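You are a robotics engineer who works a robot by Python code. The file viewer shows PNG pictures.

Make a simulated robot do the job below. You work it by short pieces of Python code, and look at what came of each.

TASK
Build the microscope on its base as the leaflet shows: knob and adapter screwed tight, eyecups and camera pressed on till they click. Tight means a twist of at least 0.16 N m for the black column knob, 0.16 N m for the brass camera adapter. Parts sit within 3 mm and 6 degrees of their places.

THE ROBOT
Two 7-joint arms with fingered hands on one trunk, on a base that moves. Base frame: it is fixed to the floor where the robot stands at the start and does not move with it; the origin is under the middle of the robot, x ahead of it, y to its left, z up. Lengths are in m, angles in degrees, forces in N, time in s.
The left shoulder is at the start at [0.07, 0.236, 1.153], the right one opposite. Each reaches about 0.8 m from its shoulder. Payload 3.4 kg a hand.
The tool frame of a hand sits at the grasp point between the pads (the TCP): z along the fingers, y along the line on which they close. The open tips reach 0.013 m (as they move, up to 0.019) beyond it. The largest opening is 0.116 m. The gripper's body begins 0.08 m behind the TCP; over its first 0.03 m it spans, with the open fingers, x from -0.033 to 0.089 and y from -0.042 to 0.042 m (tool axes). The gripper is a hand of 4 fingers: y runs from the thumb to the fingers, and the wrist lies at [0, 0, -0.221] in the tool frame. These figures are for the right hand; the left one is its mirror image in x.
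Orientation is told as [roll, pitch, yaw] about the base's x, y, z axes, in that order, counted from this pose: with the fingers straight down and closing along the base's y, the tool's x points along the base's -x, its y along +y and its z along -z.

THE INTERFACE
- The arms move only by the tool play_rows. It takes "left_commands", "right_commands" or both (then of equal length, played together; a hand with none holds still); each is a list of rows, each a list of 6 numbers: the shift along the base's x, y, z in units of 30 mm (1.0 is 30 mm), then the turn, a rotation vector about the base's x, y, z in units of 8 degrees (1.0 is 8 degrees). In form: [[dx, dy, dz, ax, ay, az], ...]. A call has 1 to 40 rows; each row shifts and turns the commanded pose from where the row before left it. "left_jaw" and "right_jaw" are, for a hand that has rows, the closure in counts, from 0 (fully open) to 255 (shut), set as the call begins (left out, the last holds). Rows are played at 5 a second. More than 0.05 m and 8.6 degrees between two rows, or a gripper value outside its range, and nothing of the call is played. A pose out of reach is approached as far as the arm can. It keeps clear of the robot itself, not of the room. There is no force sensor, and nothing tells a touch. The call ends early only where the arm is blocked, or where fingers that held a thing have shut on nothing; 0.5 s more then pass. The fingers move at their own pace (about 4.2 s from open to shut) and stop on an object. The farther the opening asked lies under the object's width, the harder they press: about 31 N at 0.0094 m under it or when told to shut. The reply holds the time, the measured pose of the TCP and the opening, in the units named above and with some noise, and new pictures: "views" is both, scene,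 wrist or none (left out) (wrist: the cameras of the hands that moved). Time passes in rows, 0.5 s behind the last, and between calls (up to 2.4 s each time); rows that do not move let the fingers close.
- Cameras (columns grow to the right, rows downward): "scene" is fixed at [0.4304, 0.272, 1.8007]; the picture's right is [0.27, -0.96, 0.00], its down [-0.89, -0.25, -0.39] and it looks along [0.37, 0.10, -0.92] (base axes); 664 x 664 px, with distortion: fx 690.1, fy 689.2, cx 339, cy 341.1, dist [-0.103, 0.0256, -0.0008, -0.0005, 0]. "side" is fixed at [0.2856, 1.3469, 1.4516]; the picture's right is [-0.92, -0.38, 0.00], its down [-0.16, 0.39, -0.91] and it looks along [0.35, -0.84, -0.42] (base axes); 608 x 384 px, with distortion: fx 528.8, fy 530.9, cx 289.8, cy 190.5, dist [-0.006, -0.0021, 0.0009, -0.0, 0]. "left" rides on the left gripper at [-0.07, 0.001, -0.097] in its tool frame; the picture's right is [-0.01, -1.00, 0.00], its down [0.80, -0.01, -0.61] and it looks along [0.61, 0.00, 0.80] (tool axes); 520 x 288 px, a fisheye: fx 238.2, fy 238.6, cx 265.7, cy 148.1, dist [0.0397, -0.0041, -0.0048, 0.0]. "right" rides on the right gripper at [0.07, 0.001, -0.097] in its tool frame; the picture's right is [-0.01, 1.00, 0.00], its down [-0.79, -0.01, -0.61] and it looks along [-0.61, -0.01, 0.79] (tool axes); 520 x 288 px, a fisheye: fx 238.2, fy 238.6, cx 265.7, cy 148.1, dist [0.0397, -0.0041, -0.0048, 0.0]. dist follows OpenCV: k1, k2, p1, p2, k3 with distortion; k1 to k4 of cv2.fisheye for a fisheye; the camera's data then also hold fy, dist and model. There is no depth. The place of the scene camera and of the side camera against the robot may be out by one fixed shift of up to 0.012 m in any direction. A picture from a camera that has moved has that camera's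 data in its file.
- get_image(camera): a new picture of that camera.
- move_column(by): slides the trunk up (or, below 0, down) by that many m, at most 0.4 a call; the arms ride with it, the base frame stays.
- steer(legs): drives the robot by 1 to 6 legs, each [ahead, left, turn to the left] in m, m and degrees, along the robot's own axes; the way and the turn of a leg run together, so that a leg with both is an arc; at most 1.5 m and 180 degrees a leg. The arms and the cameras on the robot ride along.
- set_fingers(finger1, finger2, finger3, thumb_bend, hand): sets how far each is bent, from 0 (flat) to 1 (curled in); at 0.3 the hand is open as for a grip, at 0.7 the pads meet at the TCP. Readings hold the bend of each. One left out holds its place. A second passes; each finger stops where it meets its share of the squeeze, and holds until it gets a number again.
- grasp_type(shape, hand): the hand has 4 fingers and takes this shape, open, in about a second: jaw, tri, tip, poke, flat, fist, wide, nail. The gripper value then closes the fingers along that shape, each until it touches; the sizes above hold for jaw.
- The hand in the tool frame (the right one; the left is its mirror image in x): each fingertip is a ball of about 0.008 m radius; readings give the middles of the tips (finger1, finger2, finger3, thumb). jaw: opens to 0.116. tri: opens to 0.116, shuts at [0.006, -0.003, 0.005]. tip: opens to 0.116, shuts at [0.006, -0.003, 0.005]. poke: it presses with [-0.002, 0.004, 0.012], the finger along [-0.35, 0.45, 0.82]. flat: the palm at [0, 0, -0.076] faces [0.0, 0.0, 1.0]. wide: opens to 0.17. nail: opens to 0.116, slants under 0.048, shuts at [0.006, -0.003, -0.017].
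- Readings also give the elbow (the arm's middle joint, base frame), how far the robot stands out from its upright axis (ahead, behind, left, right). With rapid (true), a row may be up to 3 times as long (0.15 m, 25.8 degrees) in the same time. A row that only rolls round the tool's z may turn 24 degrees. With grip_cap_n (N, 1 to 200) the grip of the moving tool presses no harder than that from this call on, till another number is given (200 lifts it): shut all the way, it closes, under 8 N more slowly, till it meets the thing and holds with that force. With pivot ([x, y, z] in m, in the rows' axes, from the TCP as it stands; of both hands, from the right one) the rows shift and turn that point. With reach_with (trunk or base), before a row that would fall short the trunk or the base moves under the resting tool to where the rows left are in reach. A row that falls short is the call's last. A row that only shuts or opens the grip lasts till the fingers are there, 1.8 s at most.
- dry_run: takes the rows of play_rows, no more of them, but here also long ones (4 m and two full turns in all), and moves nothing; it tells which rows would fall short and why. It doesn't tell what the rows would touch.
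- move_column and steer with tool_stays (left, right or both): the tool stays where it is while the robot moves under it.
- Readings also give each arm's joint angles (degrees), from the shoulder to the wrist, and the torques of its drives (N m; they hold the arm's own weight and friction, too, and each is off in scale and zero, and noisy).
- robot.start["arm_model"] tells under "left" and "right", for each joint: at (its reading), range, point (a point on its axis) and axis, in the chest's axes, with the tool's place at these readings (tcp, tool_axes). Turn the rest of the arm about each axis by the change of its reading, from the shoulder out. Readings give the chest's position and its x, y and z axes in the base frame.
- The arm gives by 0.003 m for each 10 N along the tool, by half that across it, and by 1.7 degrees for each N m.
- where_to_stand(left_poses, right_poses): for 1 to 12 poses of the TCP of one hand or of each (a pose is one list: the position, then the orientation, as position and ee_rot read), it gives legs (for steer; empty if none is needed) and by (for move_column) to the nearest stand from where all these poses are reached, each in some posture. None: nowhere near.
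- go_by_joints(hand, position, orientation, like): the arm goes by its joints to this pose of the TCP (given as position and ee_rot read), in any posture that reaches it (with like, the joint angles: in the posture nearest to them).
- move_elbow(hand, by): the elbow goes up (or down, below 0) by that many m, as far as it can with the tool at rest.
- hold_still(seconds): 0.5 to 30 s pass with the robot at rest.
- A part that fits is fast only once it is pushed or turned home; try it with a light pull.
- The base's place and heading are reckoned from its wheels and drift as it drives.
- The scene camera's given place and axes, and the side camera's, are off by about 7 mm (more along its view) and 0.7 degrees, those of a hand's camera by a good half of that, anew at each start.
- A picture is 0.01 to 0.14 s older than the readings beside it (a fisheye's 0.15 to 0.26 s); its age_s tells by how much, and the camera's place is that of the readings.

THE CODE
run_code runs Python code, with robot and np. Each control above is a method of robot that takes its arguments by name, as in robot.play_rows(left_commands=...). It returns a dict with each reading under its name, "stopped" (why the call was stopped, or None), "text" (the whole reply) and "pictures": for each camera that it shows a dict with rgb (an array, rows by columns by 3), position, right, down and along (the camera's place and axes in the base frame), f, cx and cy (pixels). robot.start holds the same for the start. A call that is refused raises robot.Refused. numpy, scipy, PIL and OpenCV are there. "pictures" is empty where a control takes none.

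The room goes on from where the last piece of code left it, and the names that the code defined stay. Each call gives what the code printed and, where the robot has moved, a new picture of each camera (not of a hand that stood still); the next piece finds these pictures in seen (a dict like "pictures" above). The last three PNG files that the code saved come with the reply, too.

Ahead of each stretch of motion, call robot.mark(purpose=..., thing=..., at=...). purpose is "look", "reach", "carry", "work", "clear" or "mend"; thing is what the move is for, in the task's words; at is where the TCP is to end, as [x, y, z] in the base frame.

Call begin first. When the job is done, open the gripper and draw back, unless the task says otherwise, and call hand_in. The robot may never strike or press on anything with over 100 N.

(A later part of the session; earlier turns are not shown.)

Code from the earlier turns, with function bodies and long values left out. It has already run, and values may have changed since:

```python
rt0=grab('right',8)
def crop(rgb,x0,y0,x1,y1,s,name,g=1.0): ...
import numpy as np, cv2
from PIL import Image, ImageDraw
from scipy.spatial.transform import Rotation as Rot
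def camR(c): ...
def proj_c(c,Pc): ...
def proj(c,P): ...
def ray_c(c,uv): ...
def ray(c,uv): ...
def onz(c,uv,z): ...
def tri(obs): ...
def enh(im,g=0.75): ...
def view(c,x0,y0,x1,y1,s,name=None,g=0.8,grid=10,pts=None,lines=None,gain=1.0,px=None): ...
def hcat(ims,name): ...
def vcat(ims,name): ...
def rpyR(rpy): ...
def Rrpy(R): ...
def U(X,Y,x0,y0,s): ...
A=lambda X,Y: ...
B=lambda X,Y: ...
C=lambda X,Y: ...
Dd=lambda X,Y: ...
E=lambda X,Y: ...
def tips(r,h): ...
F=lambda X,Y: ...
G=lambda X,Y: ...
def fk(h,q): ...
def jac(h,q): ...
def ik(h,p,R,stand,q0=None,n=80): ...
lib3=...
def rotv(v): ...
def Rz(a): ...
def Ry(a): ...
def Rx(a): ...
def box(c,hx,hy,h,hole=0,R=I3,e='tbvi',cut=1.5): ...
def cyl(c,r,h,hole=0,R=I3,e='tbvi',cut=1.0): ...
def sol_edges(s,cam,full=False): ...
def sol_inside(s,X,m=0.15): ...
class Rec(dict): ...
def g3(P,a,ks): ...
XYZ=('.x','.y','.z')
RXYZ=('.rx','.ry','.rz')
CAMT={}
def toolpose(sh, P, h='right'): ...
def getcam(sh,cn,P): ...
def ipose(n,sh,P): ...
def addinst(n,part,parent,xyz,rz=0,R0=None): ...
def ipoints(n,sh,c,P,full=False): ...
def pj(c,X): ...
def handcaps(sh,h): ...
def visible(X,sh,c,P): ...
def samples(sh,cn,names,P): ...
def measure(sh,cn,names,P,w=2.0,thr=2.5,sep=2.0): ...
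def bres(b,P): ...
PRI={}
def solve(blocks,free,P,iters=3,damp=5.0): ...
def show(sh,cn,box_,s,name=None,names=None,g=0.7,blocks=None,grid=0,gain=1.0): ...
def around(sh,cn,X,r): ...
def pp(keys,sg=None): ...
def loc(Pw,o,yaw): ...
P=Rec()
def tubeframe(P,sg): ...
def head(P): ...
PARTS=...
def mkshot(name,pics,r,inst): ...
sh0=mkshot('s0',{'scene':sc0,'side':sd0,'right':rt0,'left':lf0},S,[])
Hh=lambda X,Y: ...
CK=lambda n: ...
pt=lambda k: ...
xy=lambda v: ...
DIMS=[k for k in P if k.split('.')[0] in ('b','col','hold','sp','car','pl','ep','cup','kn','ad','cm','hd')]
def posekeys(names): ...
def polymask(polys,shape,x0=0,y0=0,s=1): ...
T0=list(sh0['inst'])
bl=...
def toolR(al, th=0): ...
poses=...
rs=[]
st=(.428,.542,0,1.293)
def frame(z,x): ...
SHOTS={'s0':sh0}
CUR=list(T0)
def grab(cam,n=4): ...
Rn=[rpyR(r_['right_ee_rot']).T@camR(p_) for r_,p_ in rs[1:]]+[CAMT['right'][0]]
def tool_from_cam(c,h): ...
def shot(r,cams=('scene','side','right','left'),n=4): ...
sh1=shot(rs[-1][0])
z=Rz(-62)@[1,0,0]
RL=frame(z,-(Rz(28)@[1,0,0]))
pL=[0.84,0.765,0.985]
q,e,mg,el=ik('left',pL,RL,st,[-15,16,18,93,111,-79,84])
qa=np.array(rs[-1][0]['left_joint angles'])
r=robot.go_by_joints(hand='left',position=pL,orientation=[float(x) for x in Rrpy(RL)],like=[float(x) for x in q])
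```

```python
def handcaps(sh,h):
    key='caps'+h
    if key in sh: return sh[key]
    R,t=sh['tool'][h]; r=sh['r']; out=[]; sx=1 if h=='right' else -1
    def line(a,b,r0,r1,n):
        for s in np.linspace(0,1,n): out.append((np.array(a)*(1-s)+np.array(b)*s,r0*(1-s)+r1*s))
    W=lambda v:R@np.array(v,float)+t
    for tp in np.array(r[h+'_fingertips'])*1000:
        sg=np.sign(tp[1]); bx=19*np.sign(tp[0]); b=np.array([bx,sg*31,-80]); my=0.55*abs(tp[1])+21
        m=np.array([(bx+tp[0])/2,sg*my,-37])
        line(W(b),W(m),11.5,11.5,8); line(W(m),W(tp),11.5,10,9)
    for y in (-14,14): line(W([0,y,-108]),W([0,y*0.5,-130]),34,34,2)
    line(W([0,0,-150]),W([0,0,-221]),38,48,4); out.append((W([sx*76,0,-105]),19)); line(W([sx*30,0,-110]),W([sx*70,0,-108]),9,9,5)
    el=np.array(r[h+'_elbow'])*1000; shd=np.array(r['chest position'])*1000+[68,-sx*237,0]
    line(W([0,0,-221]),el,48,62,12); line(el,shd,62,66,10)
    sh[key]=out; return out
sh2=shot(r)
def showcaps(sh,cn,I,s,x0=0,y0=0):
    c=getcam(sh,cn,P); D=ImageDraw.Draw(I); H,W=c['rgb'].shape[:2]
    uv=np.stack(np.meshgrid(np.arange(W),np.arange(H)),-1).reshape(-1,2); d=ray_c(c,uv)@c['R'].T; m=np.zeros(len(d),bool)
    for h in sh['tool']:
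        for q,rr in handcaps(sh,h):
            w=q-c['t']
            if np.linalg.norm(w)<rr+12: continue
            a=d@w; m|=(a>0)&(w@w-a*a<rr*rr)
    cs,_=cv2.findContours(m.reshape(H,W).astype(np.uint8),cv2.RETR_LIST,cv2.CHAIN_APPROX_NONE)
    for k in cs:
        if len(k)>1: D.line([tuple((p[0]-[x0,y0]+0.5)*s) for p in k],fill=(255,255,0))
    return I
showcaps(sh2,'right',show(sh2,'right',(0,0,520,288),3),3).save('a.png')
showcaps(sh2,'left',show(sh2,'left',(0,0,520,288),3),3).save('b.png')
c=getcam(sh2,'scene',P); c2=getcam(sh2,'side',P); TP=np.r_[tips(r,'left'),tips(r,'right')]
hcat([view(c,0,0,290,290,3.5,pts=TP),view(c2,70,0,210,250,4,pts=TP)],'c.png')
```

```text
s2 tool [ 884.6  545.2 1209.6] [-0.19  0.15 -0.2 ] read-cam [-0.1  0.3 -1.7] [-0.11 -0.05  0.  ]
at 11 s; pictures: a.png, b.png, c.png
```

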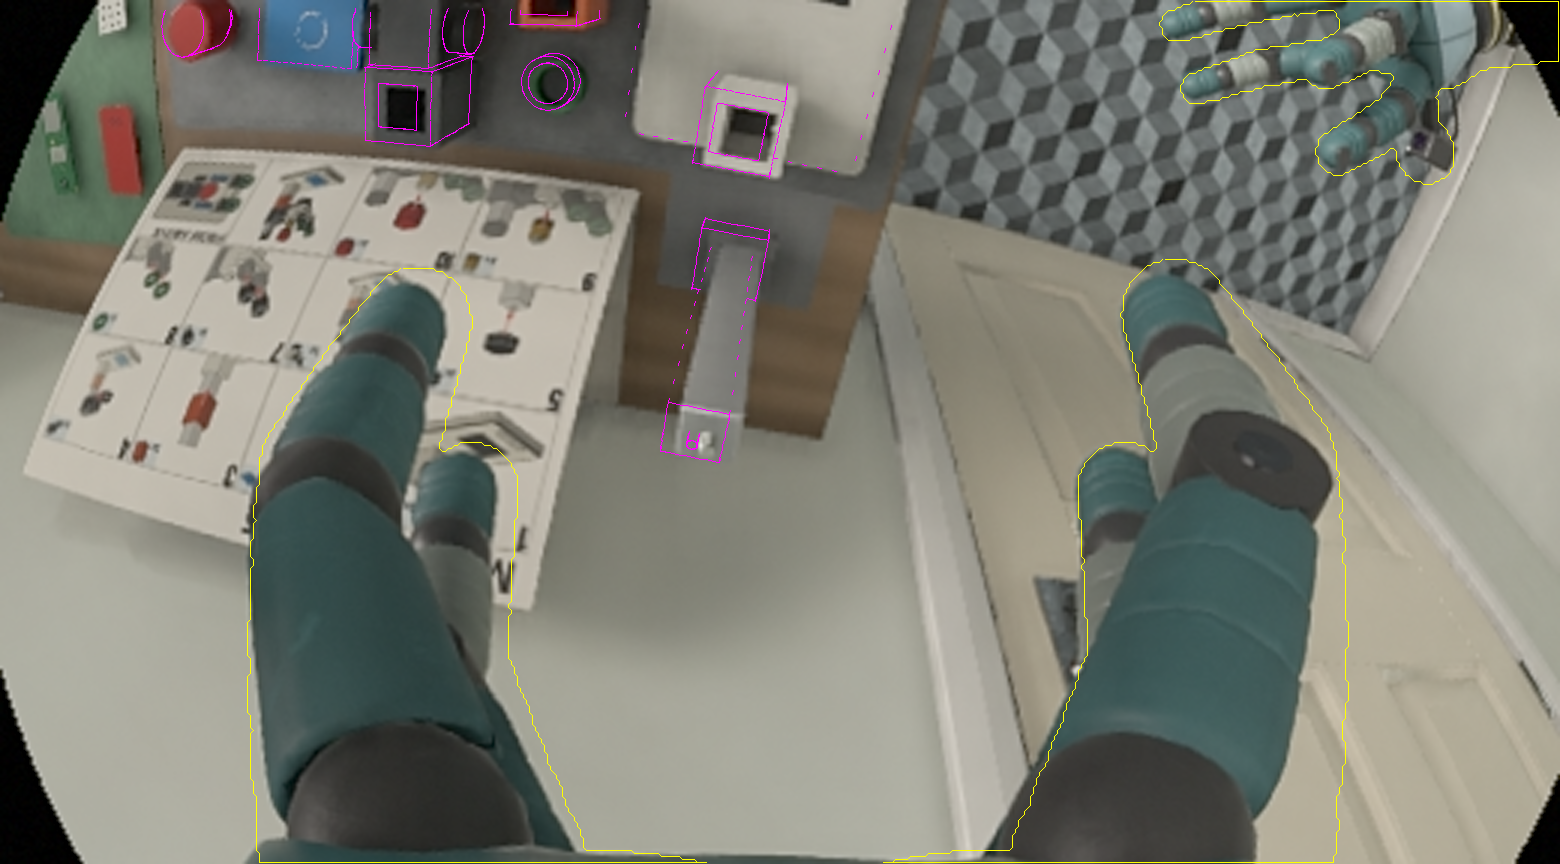

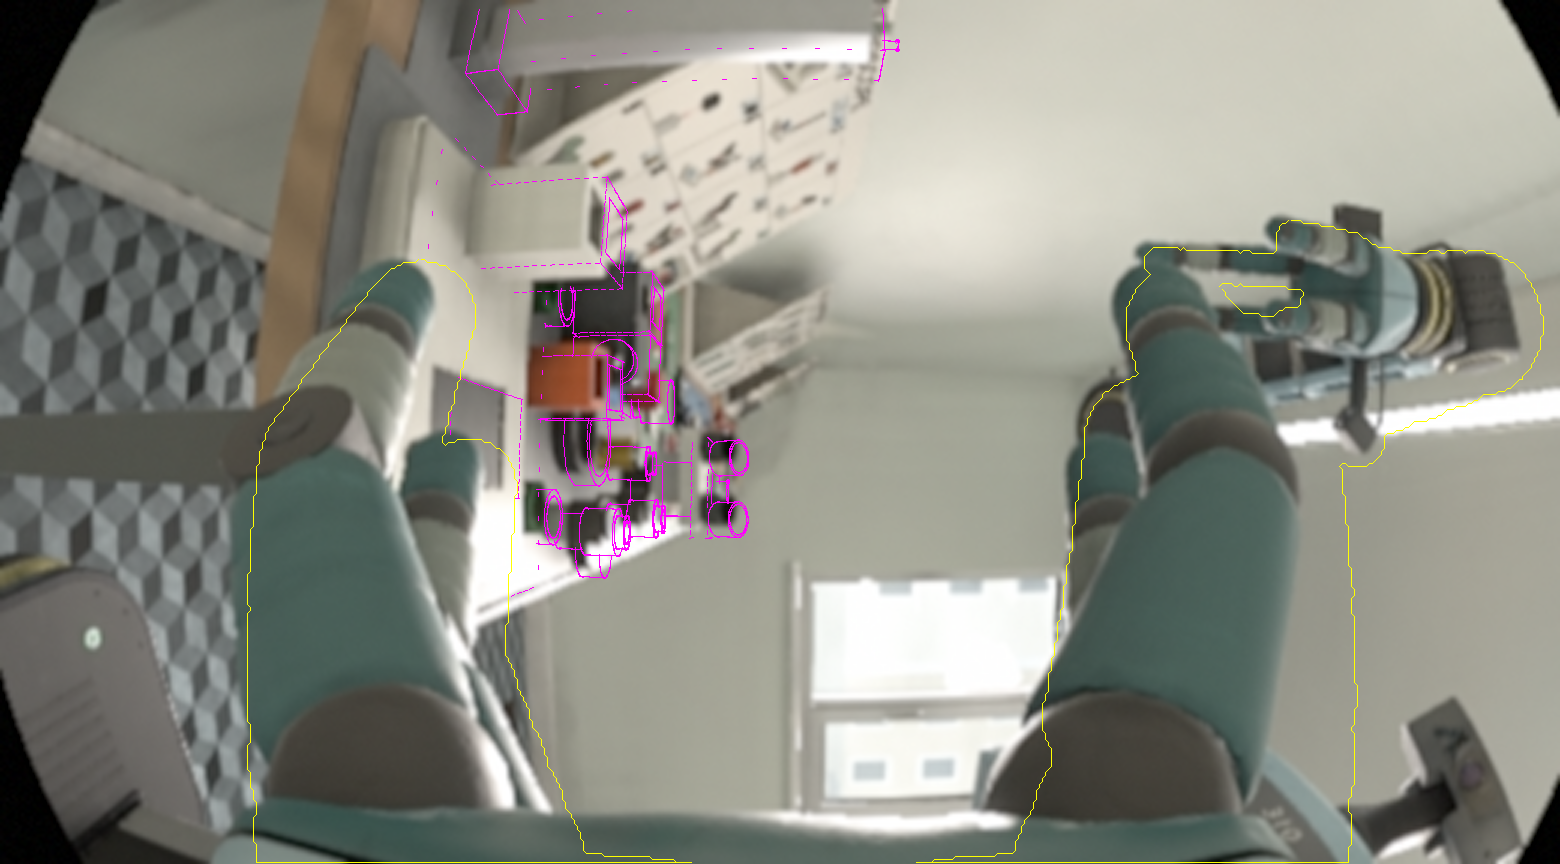

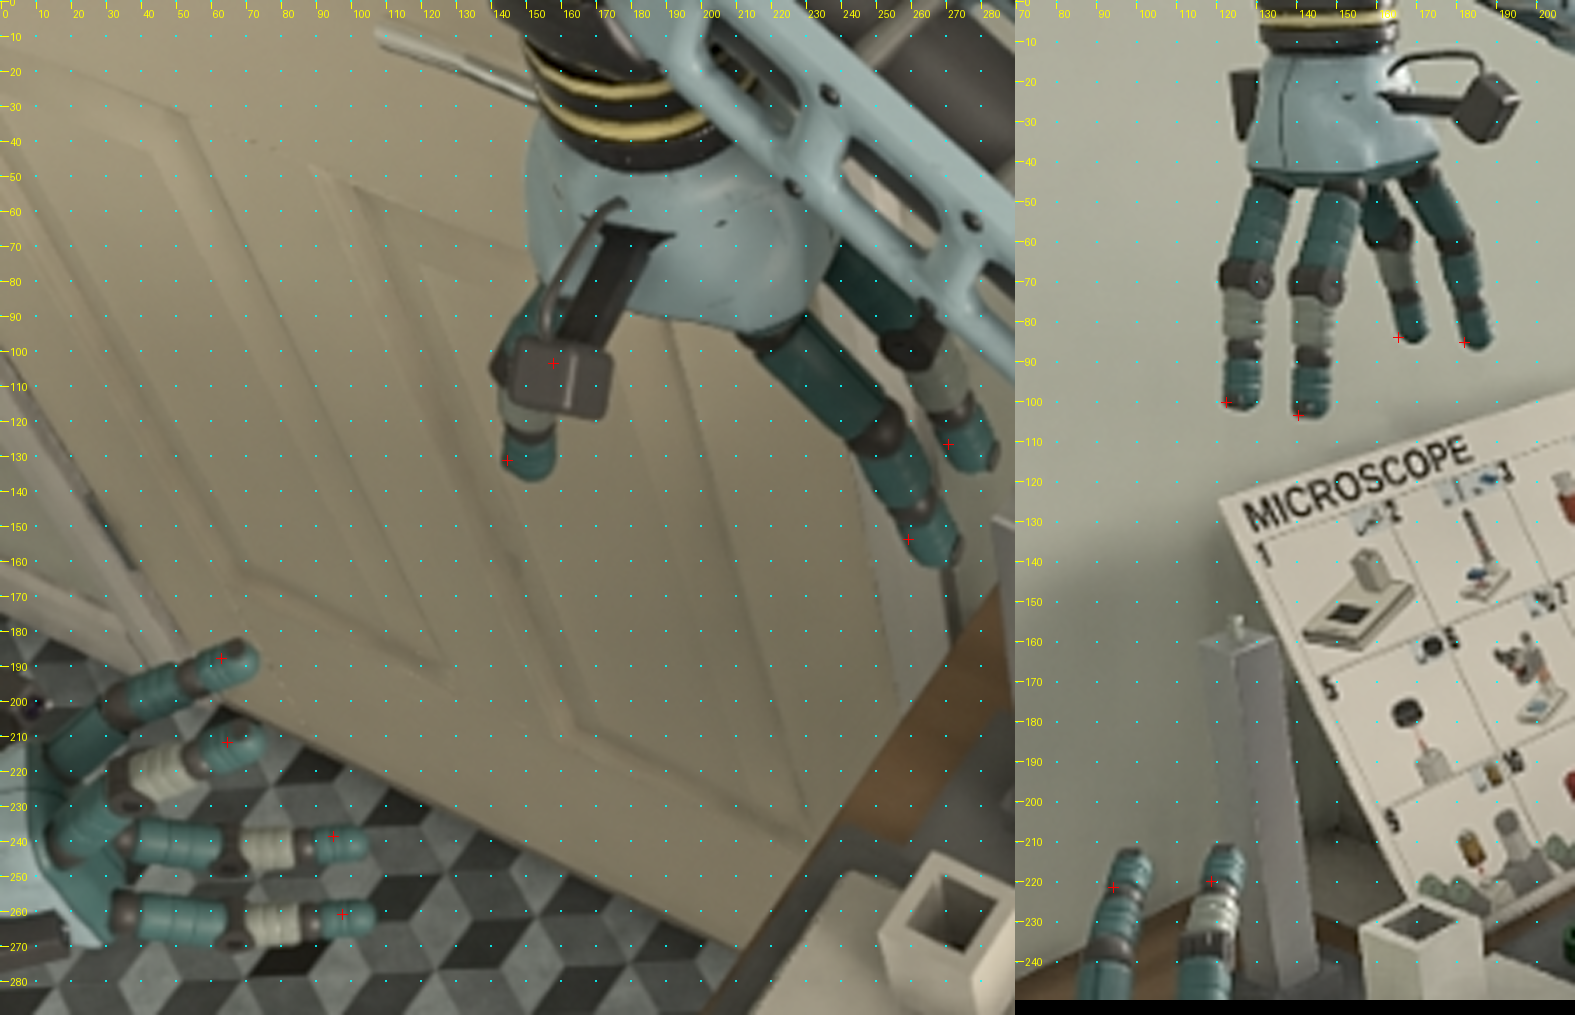

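```python
U3=lambda X,Y:U(X,Y,0,0,3)
sh0['tool']['right']=tool_from_cam(rt0,'right'); sh0['capsright']=[]; sh0['capsleft']=[]
for k,s in zip(XYZ+RXYZ,(15,15,0.6,0.1,0.1,1)): PRI['s0r'+k]=(0,s)
def ptblock(sh,cn,n,lp,uv,s=1.0):
    def f(P):
        R,t=ipose(n,sh,P); l=lp(P) if callable(lp) else lp
        return (pj(getcam(sh,cn,P),(R@np.array(l,float)+t)[None])[0]-uv)/s
    return dict(fun=f)
def tipblock(sh,cn,h,i,uv,s=1.0):
    def f(P):
        R,t=toolpose(sh,P,h); return (pj(getcam(sh,cn,P),(R@np.array(sh['r'][h+'_fingertips'][i])*1000+t)[None])[0]-uv)/s
    return dict(fun=f)
pb=[ptblock(sh2,'right',*a) for a in [('B',(-15,15,85),U3(778,108)),('B',(-15,-15,85),U3(726,100)),('B',(15,-15,85),U3(718,153)),('B',(15,15,85),U3(773,162)),('C0',(0,0,239),U3(704,448)),('CAR0',(0,0,64),U3(405,108)),('U20',(0,0,14),U3(562,83)),('PL0',(0,0,7),U3(310,30)),('CM0',(0,0,41),U3(190,33))]]
pb+=[ptblock(sh2,'left',*a) for a in [('B',(23,23,85),U3(587,163)),('B',(-23,23,85),U3(582,249)),('C0',(-14,14,227),U3(869,34)),('C0',(-14,-14,227),U3(865,62))]]
TB=[tipblock(sh2,'scene','right',i,uv) for i,uv in [(0,(151,130)),(3,(265.5,154.5)),(2,(276.5,128))]]+[tipblock(sh2,'side','right',i,uv) for i,uv in [(1,(126.3,97.5)),(0,(143.5,99.3)),(2,(168.7,81.3)),(3,(185,82.8))]]
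TB+=[tipblock(sh2,'scene','left',i,uv) for i,uv in [(3,(67.5,188)),(2,(69,212.5)),(0,(98.5,240.5)),(1,(102,261.5))]]
GL=['tz']+CK('scene')+CK('side')+CK('right')+CK('left')
sg,md,n=solve(bl+pb+TB,posekeys(T0)+GL+CK('s0r')+CK('s2r')+CK('s2l'),P,damp=50,iters=4); print(md)
print(np.array([bres(b,P) for b in pb+TB]).round(1).tolist())
P['col.w']=14.2;P['col.sh']=12;P['col.sr']=3
VIEWS=[(sh0,'scene',T0),(sh0,'side',T0),(sh0,'right',['HD0','B','CM0']),(sh2,'right',T0),(sh2,'left',['B','C0','SP0','HD0','E10']),(sh1,'left',['B','SP0','E10','KN0','U10'])]
def vkeys(V): return sum([CK(sh['name']+cn[0]) for sh,cn,_ in V if cn in('right','left')],[])
def bundle(V,free,ws=(2.5,1.5,1.2),extra=[],damp=4,sep=1.8):
    for w in ws:
        bl=sum([measure(sh,cn,ns,P,w=w,sep=sep+(0.7 if cn=='left' else 0)) for sh,cn,ns in V],[])
        for b in bl: b['w']=b['w']*{'left':0.7,'side':0.8}.get(b['cn'],1)
        sg,md,n=solve(bl+extra,list(dict.fromkeys(free)),P,damp=damp)
    print('median',round(md,3),'n',n); return bl,sg
bl,sg=bundle(VIEWS,DIMS+posekeys(T0)+GL+vkeys(VIEWS),extra=TB,ws=(2.5,2,1.5,1.2))
pp(DIMS,sg); pp(posekeys(T0)+GL+vkeys(VIEWS),sg); print(np.array([bres(b,P) for b in TB]).round(1).tolist())
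show(sh2,'right',(40,0,320,165),5,'a.png',blocks=bl); show(sh2,'left',(120,0,310,200),6,'b.png',blocks=bl,names=['B','C0','SP0','HD0','E10']); show(sh1,'left',(380,0,520,130),8,'c.png',blocks=bl)
```

```text
0.2977608451127344
[[0.5, 1.1], [0.6, 0.6], [0.4, -0.7], [-1.2, -0.6], [0.9, -0.0], [0.3, 0.2], [-1.9, 0.4], [0.5, -0.2], [-0.5, -0.7], [0.2, 0.1], [-0.5, 0.4], [0.6, -0.3], [0.3, 0.2], [-0.7, 0.9], [-0.1, 0.1], [0.7, -0.8], [-0.6, -0.4], [0.2, 0.8], [-0.0, -0.0], [0.1, -0.2], [-0.1, 0.4], [-0.2, -0.1], [0.5, -0.9], [-0.5, 0.3]]
median 0.305 n 3567
b.h 20.63(0.40), b.xb 28.49(0.35), b.xf -194.73(0.51), b.hy 79.14(0.24), b.sh 85.23(0.41), b.so 23.15(0.09), b.si 14.82(0.10), b.rx -110.56(0.32), b.rhx 28.62(0.15), b.rhy 44.62(0.17), b.rz 21.11(0.39), col.w 14.97(0.09), col.h 227.22(0.68), col.sr 2.97(0.29), col.sh 13.73(0.58), hold.w 24.19(0.20), hold.h 19.62(0.54), sp.w 21.27(0.10), sp.i 15.14(0.11), sp.h 54.98(0.55), car.w 25.09(0.15), car.i 14.80(0.11), car.h 64.36(0.35), car.bx -75.44(0.37), car.bw 22.11(0.24), car.kx -51.08(0.41), car.kz 38.73(0.75), car.kr 16.94(0.34), car.k0 26.91(0.29), car.k1 41.36(0.19), car.cx -110.71(0.40), car.ro 37.01(0.23), car.ri 29.26(0.22), car.rh 19.14(0.58), pl.hx 29.08(0.40), pl.hy 45.38(0.21), pl.h 7.88(0.51), ep.r0 14.53(0.75), ep.h0 21.87(0.52), ep.r1 17.78(0.13), ep.h1 47.57(1.83), ep.r2 12.38(0.18), ep.h2 54.43(1.82), ep.r3 8.04(0.10), cup.r 18.98(0.14), cup.i 14.19(0.10), cup.h 14.46(0.67), kn.r 20.07(0.15), kn.h 20.54(0.51), ad.r 16.17(0.14), ad.h 38.12(1.34), ad.r2 10.22(0.96), ad.h2 44.40(3.32), cm.r0 17.33(4.00), cm.h0 9.07(1.50), cm.r 23.64(0.16), cm.h 41.55(0.47), hd.r 28.47(0.29), hd.h0 38.29(0.48), hd.h1 92.51(0.50), hd.xb 31.55(0.39), hd.xf -40.62(0.45), hd.w 29.09(0.15), hd.sx 12.36(0.42), hd.sr 11.97(0.14), hd.sh 104.54(0.52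), hd.bx -43.41(0.55), hd.bhx 19.05(0.43), hd.bw 52.25(0.22), hd.b0 72.86(0.52), hd.b1 90.46(0.53), hd.tx -63.82(0.45), hd.ty 32.17(0.14), hd.tz 123.26(0.81), hd.ta 29.64(0.75), hd.tr 18.23(0.12), hd.ti 15.59(4.00), hd.tl 25.25(0.60)
B.x 908.17(0.69), B.y 518.36(0.58), B.rz -12.53(0.13), C0.x 1019.92(0.82), C0.y 502.79(0.64), C0.rz -13.40(0.57), HO.x 1020.46(0.91), HO.y 502.96(0.70), HO.rz -12.47(0.63), SP0.x 817.59(0.71), SP0.y 401.69(0.66), SP0.rz -8.49(0.38), CAR0.x 876.31(0.82), CAR0.y 293.76(0.81), CAR0.rz -12.65(0.15), PL0.x 808.84(1.01), PL0.y 190.92(1.01), PL0.rz -16.00(0.45), E10.x 706.65(0.86), E10.y 376.24(0.76), E20.x 678.18(1.00), E20.y 226.49(0.95), U10.x 731.28(0.72), U10.y 427.68(0.70), U20.x 881.49(0.80), U20.y 383.20(0.71), KN0.x 671.41(0.85), KN0.y 320.69(0.84), AD0.x 730.18(0.99), AD0.y 212.84(0.96), CM0.x 779.64(1.09), CM0.y 96.94(1.18), HD0.x 679.38(1.11), HD0.y 104.75(1.20), HD0.rz -105.25(0.16), tz 801.59(1.34), scene.x 12.76(1.77), scene.y 6.77(1.66), scene.z -6.28(1.65), scene.rx 0.35(0.08), scene.ry 0.07(0.09), scene.rz -0.04(0.11), side.x -5.67(2.42), side.y 5.70(2.46), side.z -0.81(2.14), side.rx -0.12(0.08), side.ry -0.10(0.09), side.rz 0.12(0.12), right.x -0.91(1.04), right.y 1.77(0.77), right.z 0.34(0.86), right.rx -0.10(0.09), right.ry -0.09(0.12), right.rz -0.25(0.14), left.x 1.29(1.31), left.y -2.40(1.23), left.z -2.85(0.91), left.rx 0.44(0.13), left.ry 0.34(0.16), left.rz -0.15(0.10), s0r.x 2.96(1.90), s0r.y 1.38(1.51), s0r.z -0.09(0.56), s0r.rx -0.00(0.08), s0r.ry -0.04(0.09), s0r.rz 0.34(0.12), s2r.x 0.11(0.52), s2r.y -0.08(0.51), s2r.z 0.15(0.52), s2r.rx 0.02(0.08), s2r.ry 0.03(0.09), s2r.rz 0.00(0.09), s2l.x -0.09(0.51), s2l.y 0.05(0.53), s2l.z -0.00(0.56), s2l.rx -0.07(0.09), s2l.ry -0.00(0.09), s2l.rz -0.03(0.09), s1l.x -0.08(0.57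), s1l.y -0.01(0.57), s1l.z -0.01(0.59), s1l.rx 0.03(0.09), s1l.ry -0.01(0.09), s1l.rz -0.01(0.09)
[[-0.7, 0.9], [-0.2, 0.0], [0.5, -0.7], [-0.5, -0.4], [0.3, 0.8], [-0.0, 0.0], [0.1, -0.1], [-0.0, 0.4], [-0.1, -0.1], [0.6, -1.0], [-0.5, 0.2]]
at 11 s; pictures: a.png, b.png, c.png
```

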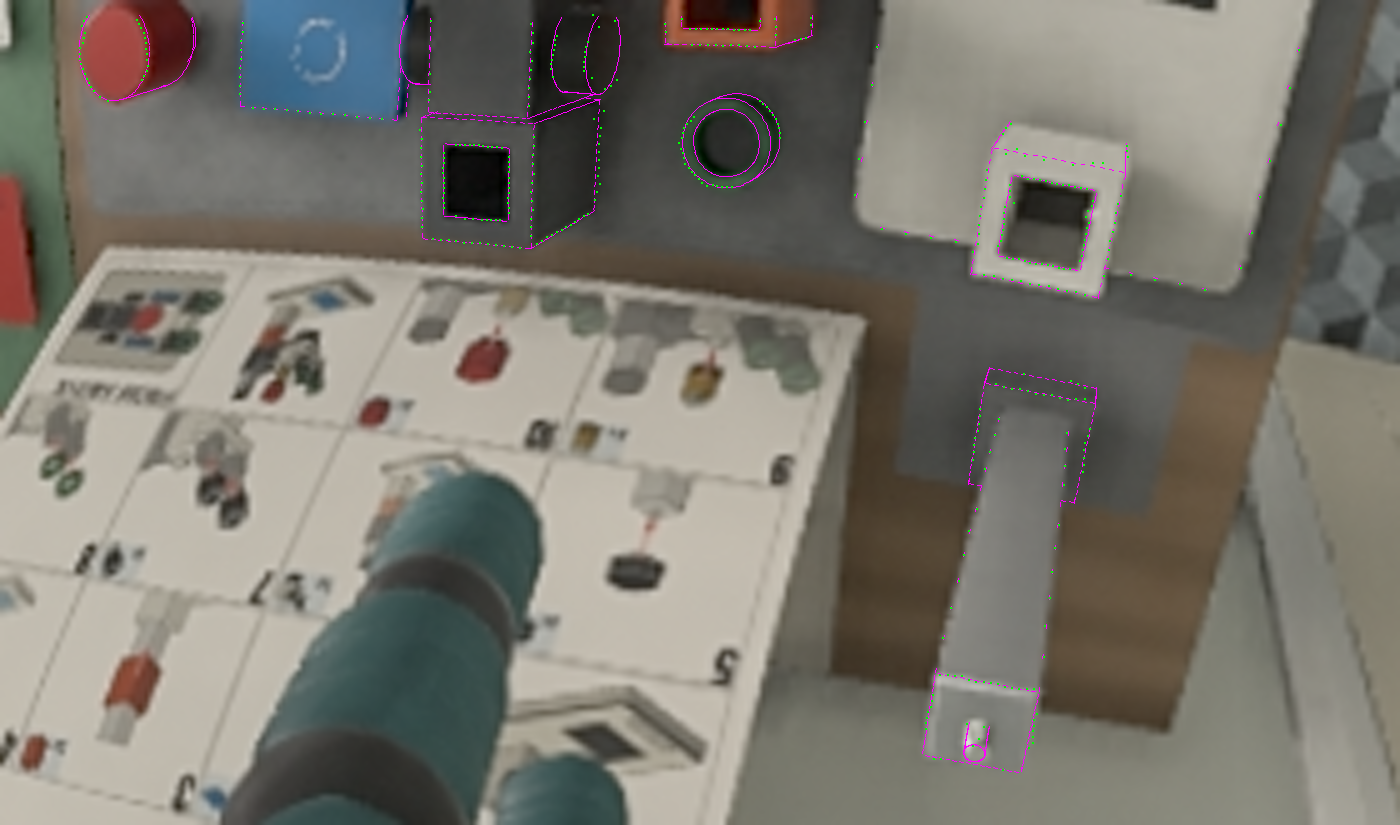

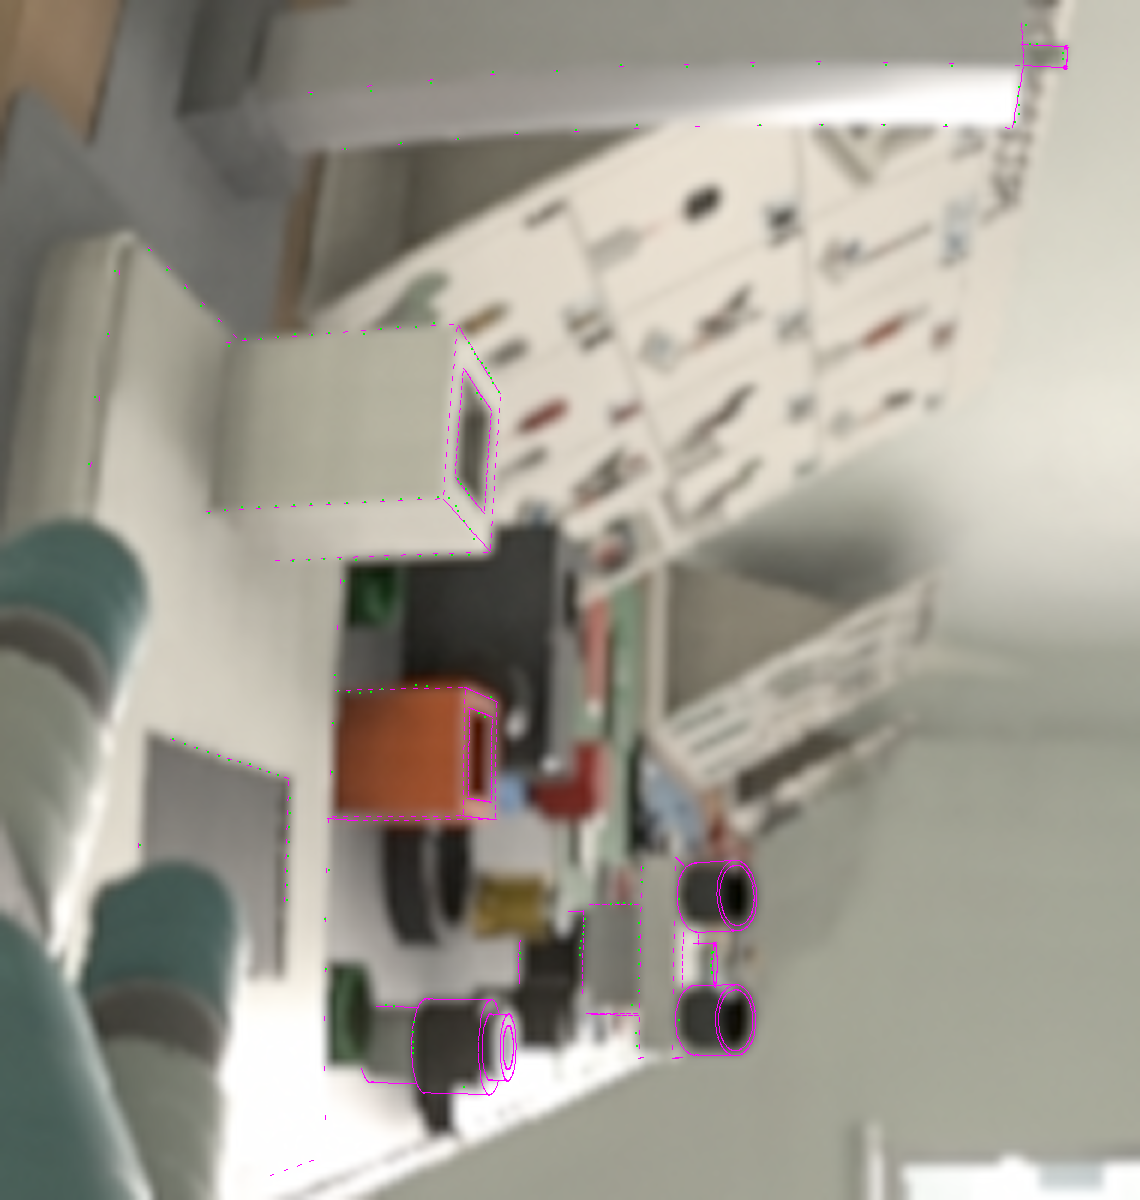

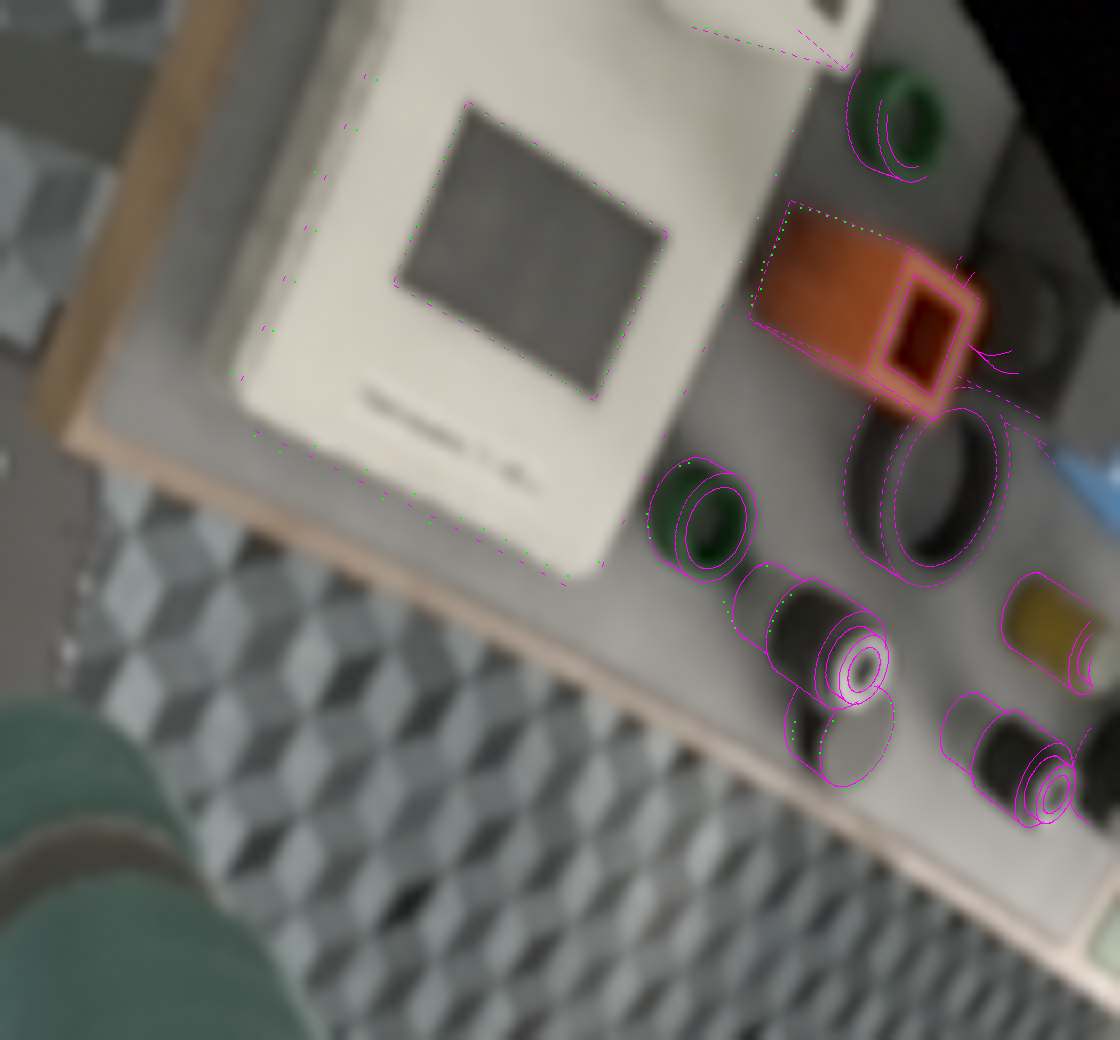

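```python
lib3=lib3.replace("im=c.get('rgbf',c['rgb']).astype(np.float32)\n    alluv","im=((c.get('rgbf',c['rgb'])/255.)**GAM).astype(np.float32)\n    alluv")
lib3=lib3.replace("gr=np.linalg.norm(pr[:,4:]-pr[:,:-4],axis=2)/np.sqrt(3)","mu=np.clip(pr.mean(1,keepdims=True),1e-3,None); mu=0.5*mu+0.5*mu.mean(2,keepdims=True); pr=pr*255/GAM*mu**(1/GAM-1); gr=np.linalg.norm(pr[:,4:]-pr[:,:-4],axis=2)/np.sqrt(3)")
GAM=2.0
src=lib3[lib3.index('def measure'):lib3.index('def bres')]; exec(src)
lib4=r'''
def rv(R): return np.degrees(Rot.from_matrix(R).as_rotvec())
def plan(h,wps,v=32,w=7.5,blend=2.0,start=None):
    # wps: list of (pos mm, R or None[, v]); returns rows
    R,t=start or CMD[h]; Rs=[R]; ts=[t]; T=[0]
    for wp in wps:
        p=np.array(wp[0],float); Rn=Rs[-1] if wp[1] is None else wp[1]; vv=wp[2] if len(wp)>2 else v
        T.append(T[-1]+max(np.linalg.norm(p-ts[-1])/vv,np.linalg.norm(rv(Rn@Rs[-1].T))/w,1e-3)); Rs.append(Rn); ts.append(p)
    T=np.array(T); ts=np.array(ts); n=int(np.ceil(T[-1]+blend-1e-6)); tt=np.linspace(0,T[-1]+blend,n+1)[1:]
    rows=[]; pR,pt_=R,t; path=[]
    for a in tt:
        u=np.clip(a-np.linspace(0,blend,21),0,T[-1]); p=np.array([np.interp(u,T,ts[:,i]).mean() for i in range(3)]); um=u.mean()
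        i=min(max(np.searchsorted(T,um)-1,0),len(T)-2); Rn=rotv(rv(Rs[i+1]@Rs[i].T)*(um-T[i])/(T[i+1]-T[i]))@Rs[i]
        rows.append([float(x) for x in np.r_[(p-pt_)/30,rv(Rn@pR.T)/8]]); pR,pt_=Rn,p; path.append(p)
    return rows
def jawc(mm): return int(round(np.clip(255*(1-mm/116.),0,255)))
LOG=[]
def rep(r,h='right'):
    R,t=CMD[h]; p=np.array(r[h+'_position'])*1000
    print('t',r['t'],'stop',r['stopped'],'pos',p.round(1),'err',(p-t).round(1),rv(rpyR(r[h+'_ee_rot'])@R.T).round(2),'w',r[h+'_width'],'q',r[h+'_joint angles'],'tau',r[h+'_joint torques'])
def play(rows,h='right',jaw=None,cap=None,quiet=False,**kw):
    a={h+'_commands':rows}
    if jaw is not None: a[h+'_jaw']=jaw
    if cap is not None: a['grip_cap_n']=cap
    r=robot.play_rows(**a,**kw); R,t=CMD[h]
    for x in rows: t=t+np.array(x[:3])*30; R=rotv(np.array(x[3:])*8)@R
    CMD[h]=(R,t); LOG.append((r,CMD[h])); globals()['last']=r
    if not quiet or r['stopped']: rep(r,h)
    if r['stopped']: print(r['text']); raise RuntimeError('stopped')
    return r
def go(wps,h='right',jaw=None,cap=None,quiet=False,**kw):
    rows=plan(h,wps,**kw)
    for i in range(0,len(rows),40): r=play(rows[i:i+40],h,jaw if i==0 else None,cap,quiet)
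    return r
def dry(wps,h='right',**kw):
    rows=plan(h,wps,**kw)
    if len(rows)>40: rows=plan(h,[w_[:2] for w_ in wps],v=60,w=15,blend=0.5)
    print(len(rows),robot.dry_run(**{h+'_commands':rows})['text'])
Z6=[0.]*6
def still(s=0.5):
    r=robot.hold_still(seconds=s); globals()['last']=r; LOG.append((r,CMD['right'])); return r
def mark(p,th,at): robot.mark(purpose=p,thing=th,at=[round(float(x)/1000,4) for x in at])
'''
open('lib4.py','w').write(lib4); exec(lib4)
bl,sg=bundle(VIEWS,DIMS+posekeys(T0)+GL+vkeys(VIEWS),extra=TB,ws=(1.5,1.2))
pp(['b.so','b.si','b.rhx','b.rhy','col.w','sp.w','sp.i','car.w','car.i','car.ri','hd.r','pl.hx','pl.hy','pl.h','tz'],sg)
CMD={h:sh2['read'][h] for h in ('right','left')}
def W(n,l=(0,0,0),sh=None):
    R,t=ipose(n,sh,P); return R@np.array(l,float)+t
tgt=W('PL0',(0,0,75)); Rg=toolR(P['PL0.rz']+90)
dry([(tgt+[10,50,70],Rg),(tgt,Rg)])
mark('reach','blue stage plate',W('PL0',(0,0,16)))
r=go([(tgt+[10,50,70],toolR(85)),(tgt,Rg)],jaw=jawc(76)); print(r['right_fingertips'],r['chest position'])
sh3=shot(still()); rep(last)
showcaps(sh3,'right',show(sh3,'right',(0,0,520,288),3),3).save('a.png')
```

```text
median 0.298 n 3613
b.so 23.03(0.09), b.si 15.14(0.10), b.rhx 29.20(0.15), b.rhy 45.21(0.18), col.w 14.87(0.10), sp.w 21.06(0.10), sp.i 15.47(0.11), car.w 25.19(0.15), car.i 15.25(0.11), car.ri 29.39(0.22), hd.r 28.52(0.29), pl.hx 29.13(0.17), pl.hy 45.09(0.21), pl.h 8.83(0.44), tz 801.60(1.33)
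19 every row is in reach
right fingertips at the last pose, as now bent (base frame): [[0.877, 0.19, 0.873], [0.866, 0.153, 0.873], [0.74, 0.19, 0.873], [0.75, 0.226, 0.873]]
t 15.1 stop None pos [809.4 189.  876.8] err [ 0.6 -1.7  0.2] [ 0.07 -0.12  0.06] w 0.0752 q [59.4, 74.6, -90.5, 108.6, 71.2, -64.3, 54.1] tau [6.97, 2.82, 5.99, 0.49, 0.1, 0.01, 0.08]
[[0.0185, 0.0451, 0.0038], [-0.0193, 0.0459, 0.0038], [-0.0195, -0.0462, 0.0034], [0.0193, -0.0465, 0.0054]] [0.4262, 0.535, 1.2897]
s3 tool [808.6 188.  878.1] [   0.14   -0.06 -105.97] read-cam [ 0.5  1.  -1.3] [0.19 0.09 0.07]
t 15.6 stop None pos [809.1 189.  876.8] err [ 0.3 -1.7  0.2] [ 0.1  -0.03  0.06] w 0.0752 q [59.3, 74.6, -90.5, 108.7, 71.3, -64.3, 54.1] tau [8.02, 3.22, 5.99, 0.84, 0.1, -0.14, 0.1]
at 16 s; pictures: scene, right, side, a.png
```

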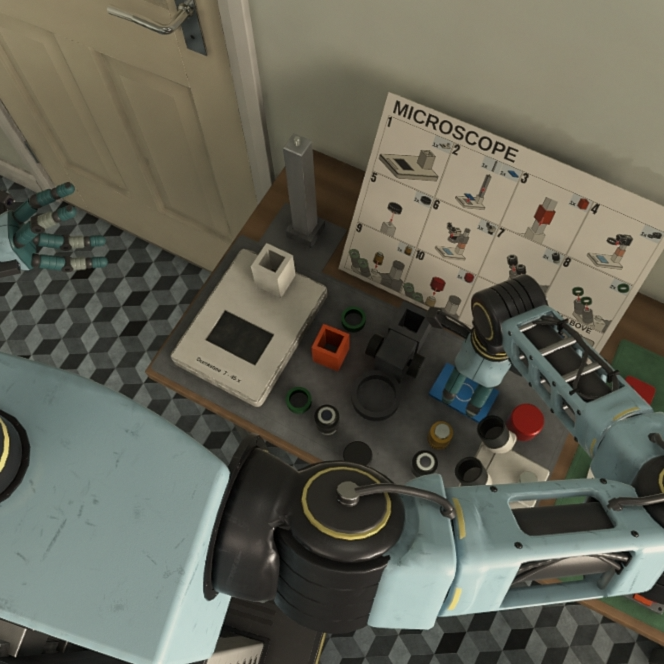

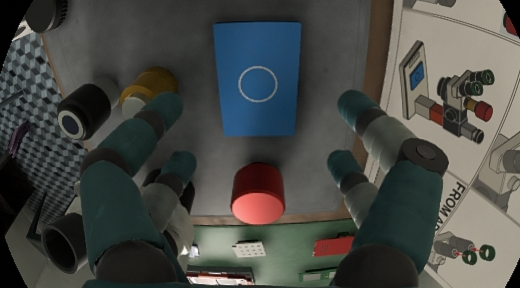

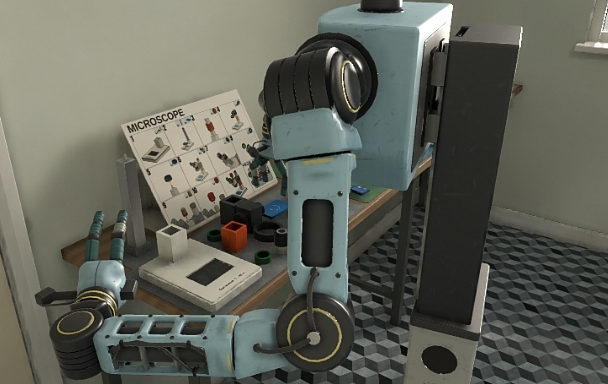

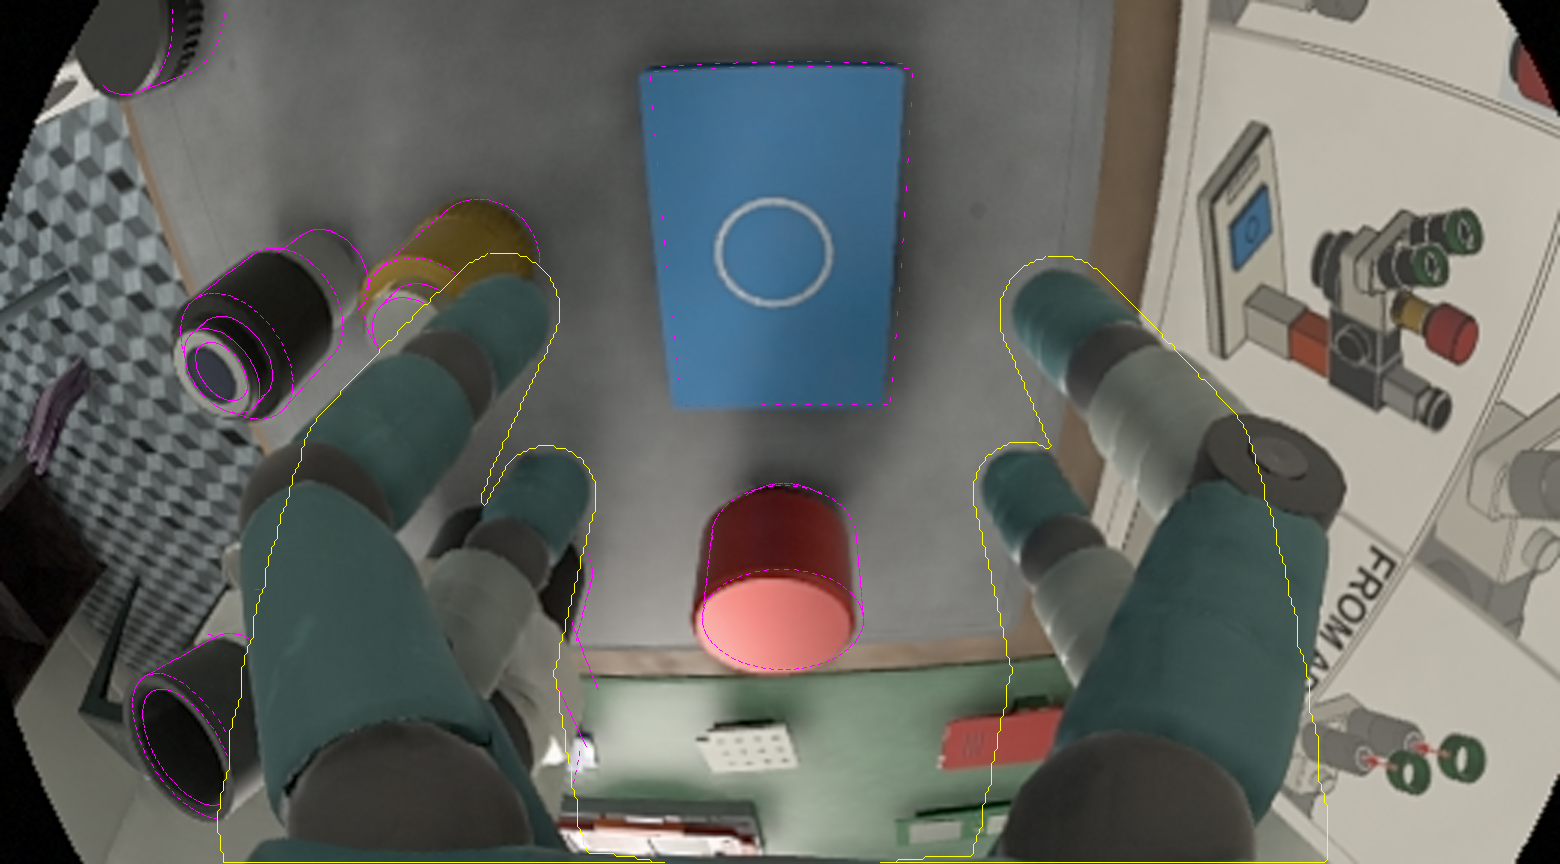

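```python
import inspect
def handcaps(sh,h):
    key='caps'+h
    if key in sh: return sh[key]
    R,t=sh['tool'][h]; r=sh['r']; out=[]; sx=1 if h=='right' else -1
    def line(a,b,r0,r1,n):
        for s in np.linspace(0,1,n): out.append((np.array(a)*(1-s)+np.array(b)*s,r0*(1-s)+r1*s))
    Wt=lambda v:R@np.array(v,float)+t
    for tp in np.array(r[h+'_fingertips'])*1000:
        sg=np.sign(tp[1]); bx=19*np.sign(tp[0]); b=np.array([bx,sg*31,-82]); dy=abs(tp[1])-31; dz=tp[2]+82
        a=np.arctan2(dy,dz)+np.arccos(min(1,np.hypot(dy,dz)/95.5))
        m=np.array([(bx+tp[0])/2,sg*(31+48*np.sin(a)),-82+48*np.cos(a)])
        line(Wt(b),Wt(m),11.5,11.5,8); line(Wt(m),Wt(tp),11.5,9.5,9)
    for y in (-14,14): line(Wt([0,y,-108]),Wt([0,y*0.5,-130]),34,34,2)
    line(Wt([0,0,-150]),Wt([0,0,-221]),38,48,4); out.append((Wt([sx*76,0,-105]),19)); line(Wt([sx*30,0,-110]),Wt([sx*70,0,-108]),9,9,5); out.append((Wt([-sx*40,0,-110]),20))
    el=np.array(r[h+'_elbow'])*1000; shd=np.array(r['chest position'])*1000+[68,-sx*237,0]
    line(Wt([0,0,-221]),el,48,62,12); line(el,shd,62,66,10)
    sh[key]=out; return out
sh3.pop('capsright')
P['kn.h0']=6; DIMS.append('kn.h0'); PARTS['kn']=lambda P:[cyl([0,0,P['kn.h0']],P['kn.r'],P['kn.h']-P['kn.h0']),cyl([0,0,0],8,P['kn.h0'],e='')]
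def prefit(sh,cn,names,ws=(6,4,2)):
    ks=CK(sh['name']+cn[0]); old={k:PRI[k] for k in ks}
    for k in ks[:3]: PRI[k]=(0,4)
    bundle([(sh,cn,names)],ks,ws=ws); PRI.update(old); pp(ks)
N3=['PL0','CM0','E20','AD0','KN0','HD0']
prefit(sh3,'right',N3)
VIEWS.append((sh3,'right',N3))
bl,sg=bundle(VIEWS,DIMS+posekeys(T0)+GL+vkeys(VIEWS),extra=TB,ws=(2.5,2,1.5,1.2))
pp(DIMS,sg); pp(posekeys(T0)+GL+vkeys(VIEWS),sg); print(np.array([bres(b,P) for b in TB]).round(1).tolist())
showcaps(sh3,'right',show(sh3,'right',(0,0,340,288),4.5,blocks=bl),4.5).save('a.png')
view(sh3['pics']['right'],385,20,520,288,6,g=0.8,grid=0).rotate(90,expand=True).save('b.png')
```

```text
median 1.941 n 472
s3r.x 2.28, s3r.y -0.98, s3r.z -0.37, s3r.rx 0.20, s3r.ry 0.05, s3r.rz 0.03
median 0.315 n 3959
b.h 20.62(0.36), b.xb 28.03(0.36), b.xf -193.58(0.46), b.hy 78.66(0.20), b.sh 85.24(0.36), b.so 22.97(0.08), b.si 15.10(0.09), b.rx -110.32(0.27), b.rhx 29.10(0.14), b.rhy 45.13(0.16), b.rz 21.69(0.35), col.w 14.81(0.09), col.h 226.93(0.56), col.sr 2.92(0.31), col.sh 13.45(0.59), hold.w 24.06(0.19), hold.h 19.97(0.54), sp.w 21.00(0.10), sp.i 15.43(0.11), sp.h 54.78(0.54), car.w 25.12(0.15), car.i 15.20(0.10), car.h 64.96(0.32), car.bx -75.13(0.36), car.bw 21.72(0.25), car.kx -50.84(0.40), car.kz 39.02(0.75), car.kr 17.19(0.35), car.k0 27.30(0.26), car.k1 41.53(0.18), car.cx -110.45(0.37), car.ro 36.85(0.22), car.ri 29.31(0.21), car.rh 20.20(0.60), pl.hx 29.01(0.11), pl.hy 44.96(0.18), pl.h 9.06(0.35), ep.r0 13.25(0.31), ep.h0 22.16(0.30), ep.r1 18.01(0.08), ep.h1 48.41(0.34), ep.r2 11.91(0.09), ep.h2 54.53(0.28), ep.r3 8.32(0.08), cup.r 18.93(0.14), cup.i 14.37(0.10), cup.h 15.90(0.68), kn.r 20.90(0.13), kn.h 20.76(0.34), ad.r 16.16(0.11), ad.h 37.84(0.36), ad.r2 9.73(0.16), ad.h2 45.07(0.40), cm.r0 17.33(4.00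), cm.h0 10.14(0.65), cm.r 23.85(0.10), cm.h 42.65(0.31), hd.r 28.40(0.17), hd.h0 39.67(0.43), hd.h1 93.27(0.42), hd.xb 31.67(0.30), hd.xf -40.20(0.37), hd.w 28.72(0.13), hd.sx 12.56(0.34), hd.sr 11.86(0.14), hd.sh 105.53(0.46), hd.bx -42.95(0.44), hd.bhx 18.92(0.36), hd.bw 51.84(0.17), hd.b0 74.02(0.42), hd.b1 91.10(0.37), hd.tx -63.44(0.45), hd.ty 31.97(0.14), hd.tz 124.04(0.41), hd.ta 29.58(0.71), hd.tr 18.45(0.13), hd.ti 16.45(0.27), hd.tl 25.37(0.51), kn.h0 6.27(0.42)
B.x 907.19(0.56), B.y 518.43(0.47), B.rz -12.58(0.12), C0.x 1018.79(0.68), C0.y 502.84(0.55), C0.rz -13.16(0.57), HO.x 1019.20(0.76), HO.y 502.92(0.60), HO.rz -12.46(0.64), SP0.x 816.75(0.52), SP0.y 402.10(0.47), SP0.rz -8.51(0.37), CAR0.x 874.99(0.58), CAR0.y 294.32(0.57), CAR0.rz -12.68(0.14), PL0.x 807.17(0.64), PL0.y 192.03(0.69), PL0.rz -16.15(0.19), E10.x 705.94(0.53), E10.y 376.73(0.51), E20.x 677.53(0.65), E20.y 227.36(0.63), U10.x 730.41(0.53), U10.y 428.03(0.49), U20.x 880.13(0.62), U20.y 383.57(0.52), KN0.x 670.04(0.60), KN0.y 321.21(0.56), AD0.x 729.64(0.64), AD0.y 213.86(0.64), CM0.x 778.39(0.74), CM0.y 98.25(0.82), HD0.x 678.36(0.78), HD0.y 106.29(0.81), HD0.rz -105.32(0.14), tz 802.54(1.06), scene.x 12.84(1.46), scene.y 7.33(1.49), scene.z -7.16(1.31), scene.rx 0.38(0.07), scene.ry 0.08(0.08), scene.rz -0.09(0.10), side.x -2.73(2.24), side.y 5.63(2.00), side.z -1.32(1.92), side.rx -0.19(0.07), side.ry -0.03(0.08), side.rz 0.01(0.11), right.x -0.83(0.72), right.y 2.37(0.60), right.z 0.17(0.76), right.rx -0.04(0.07), right.ry -0.03(0.10), right.rz -0.16(0.12), left.x 1.49(1.24), left.y -3.01(1.15), left.z -2.55(0.86), left.rx 0.48(0.12), left.ry 0.46(0.15), left.rz -0.20(0.10), s0r.x 3.75(1.60), s0r.y 3.10(1.29), s0r.z 0.38(0.52), s0r.rx 0.03(0.08), s0r.ry -0.05(0.08), s0r.rz 0.41(0.10), s2r.x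 -0.03(0.50), s2r.y -0.08(0.49), s2r.z 0.05(0.47), s2r.rx 0.01(0.07), s2r.ry 0.02(0.09), s2r.rz -0.02(0.08), s2l.x -0.12(0.50), s2l.y 0.11(0.52), s2l.z -0.05(0.55), s2l.rx -0.07(0.09), s2l.ry 0.01(0.09), s2l.rz -0.03(0.09), s1l.x -0.11(0.57), s1l.y -0.08(0.57), s1l.z 0.00(0.59), s1l.rx 0.03(0.09), s1l.ry -0.00(0.09), s1l.rz -0.03(0.09), s3r.x 0.20(0.53), s3r.y -0.02(0.54), s3r.z -0.34(0.49), s3r.rx 0.04(0.08), s3r.ry 0.02(0.09), s3r.rz 0.01(0.08)
[[-0.5, 0.8], [0.1, -0.1], [0.8, -0.9], [-0.5, -0.3], [0.4, 1.0], [0.0, 0.2], [0.1, 0.0], [0.0, 0.3], [-0.1, -0.2], [0.7, -0.9], [-0.4, 0.2]]
at 16 s; pictures: a.png, b.png
```

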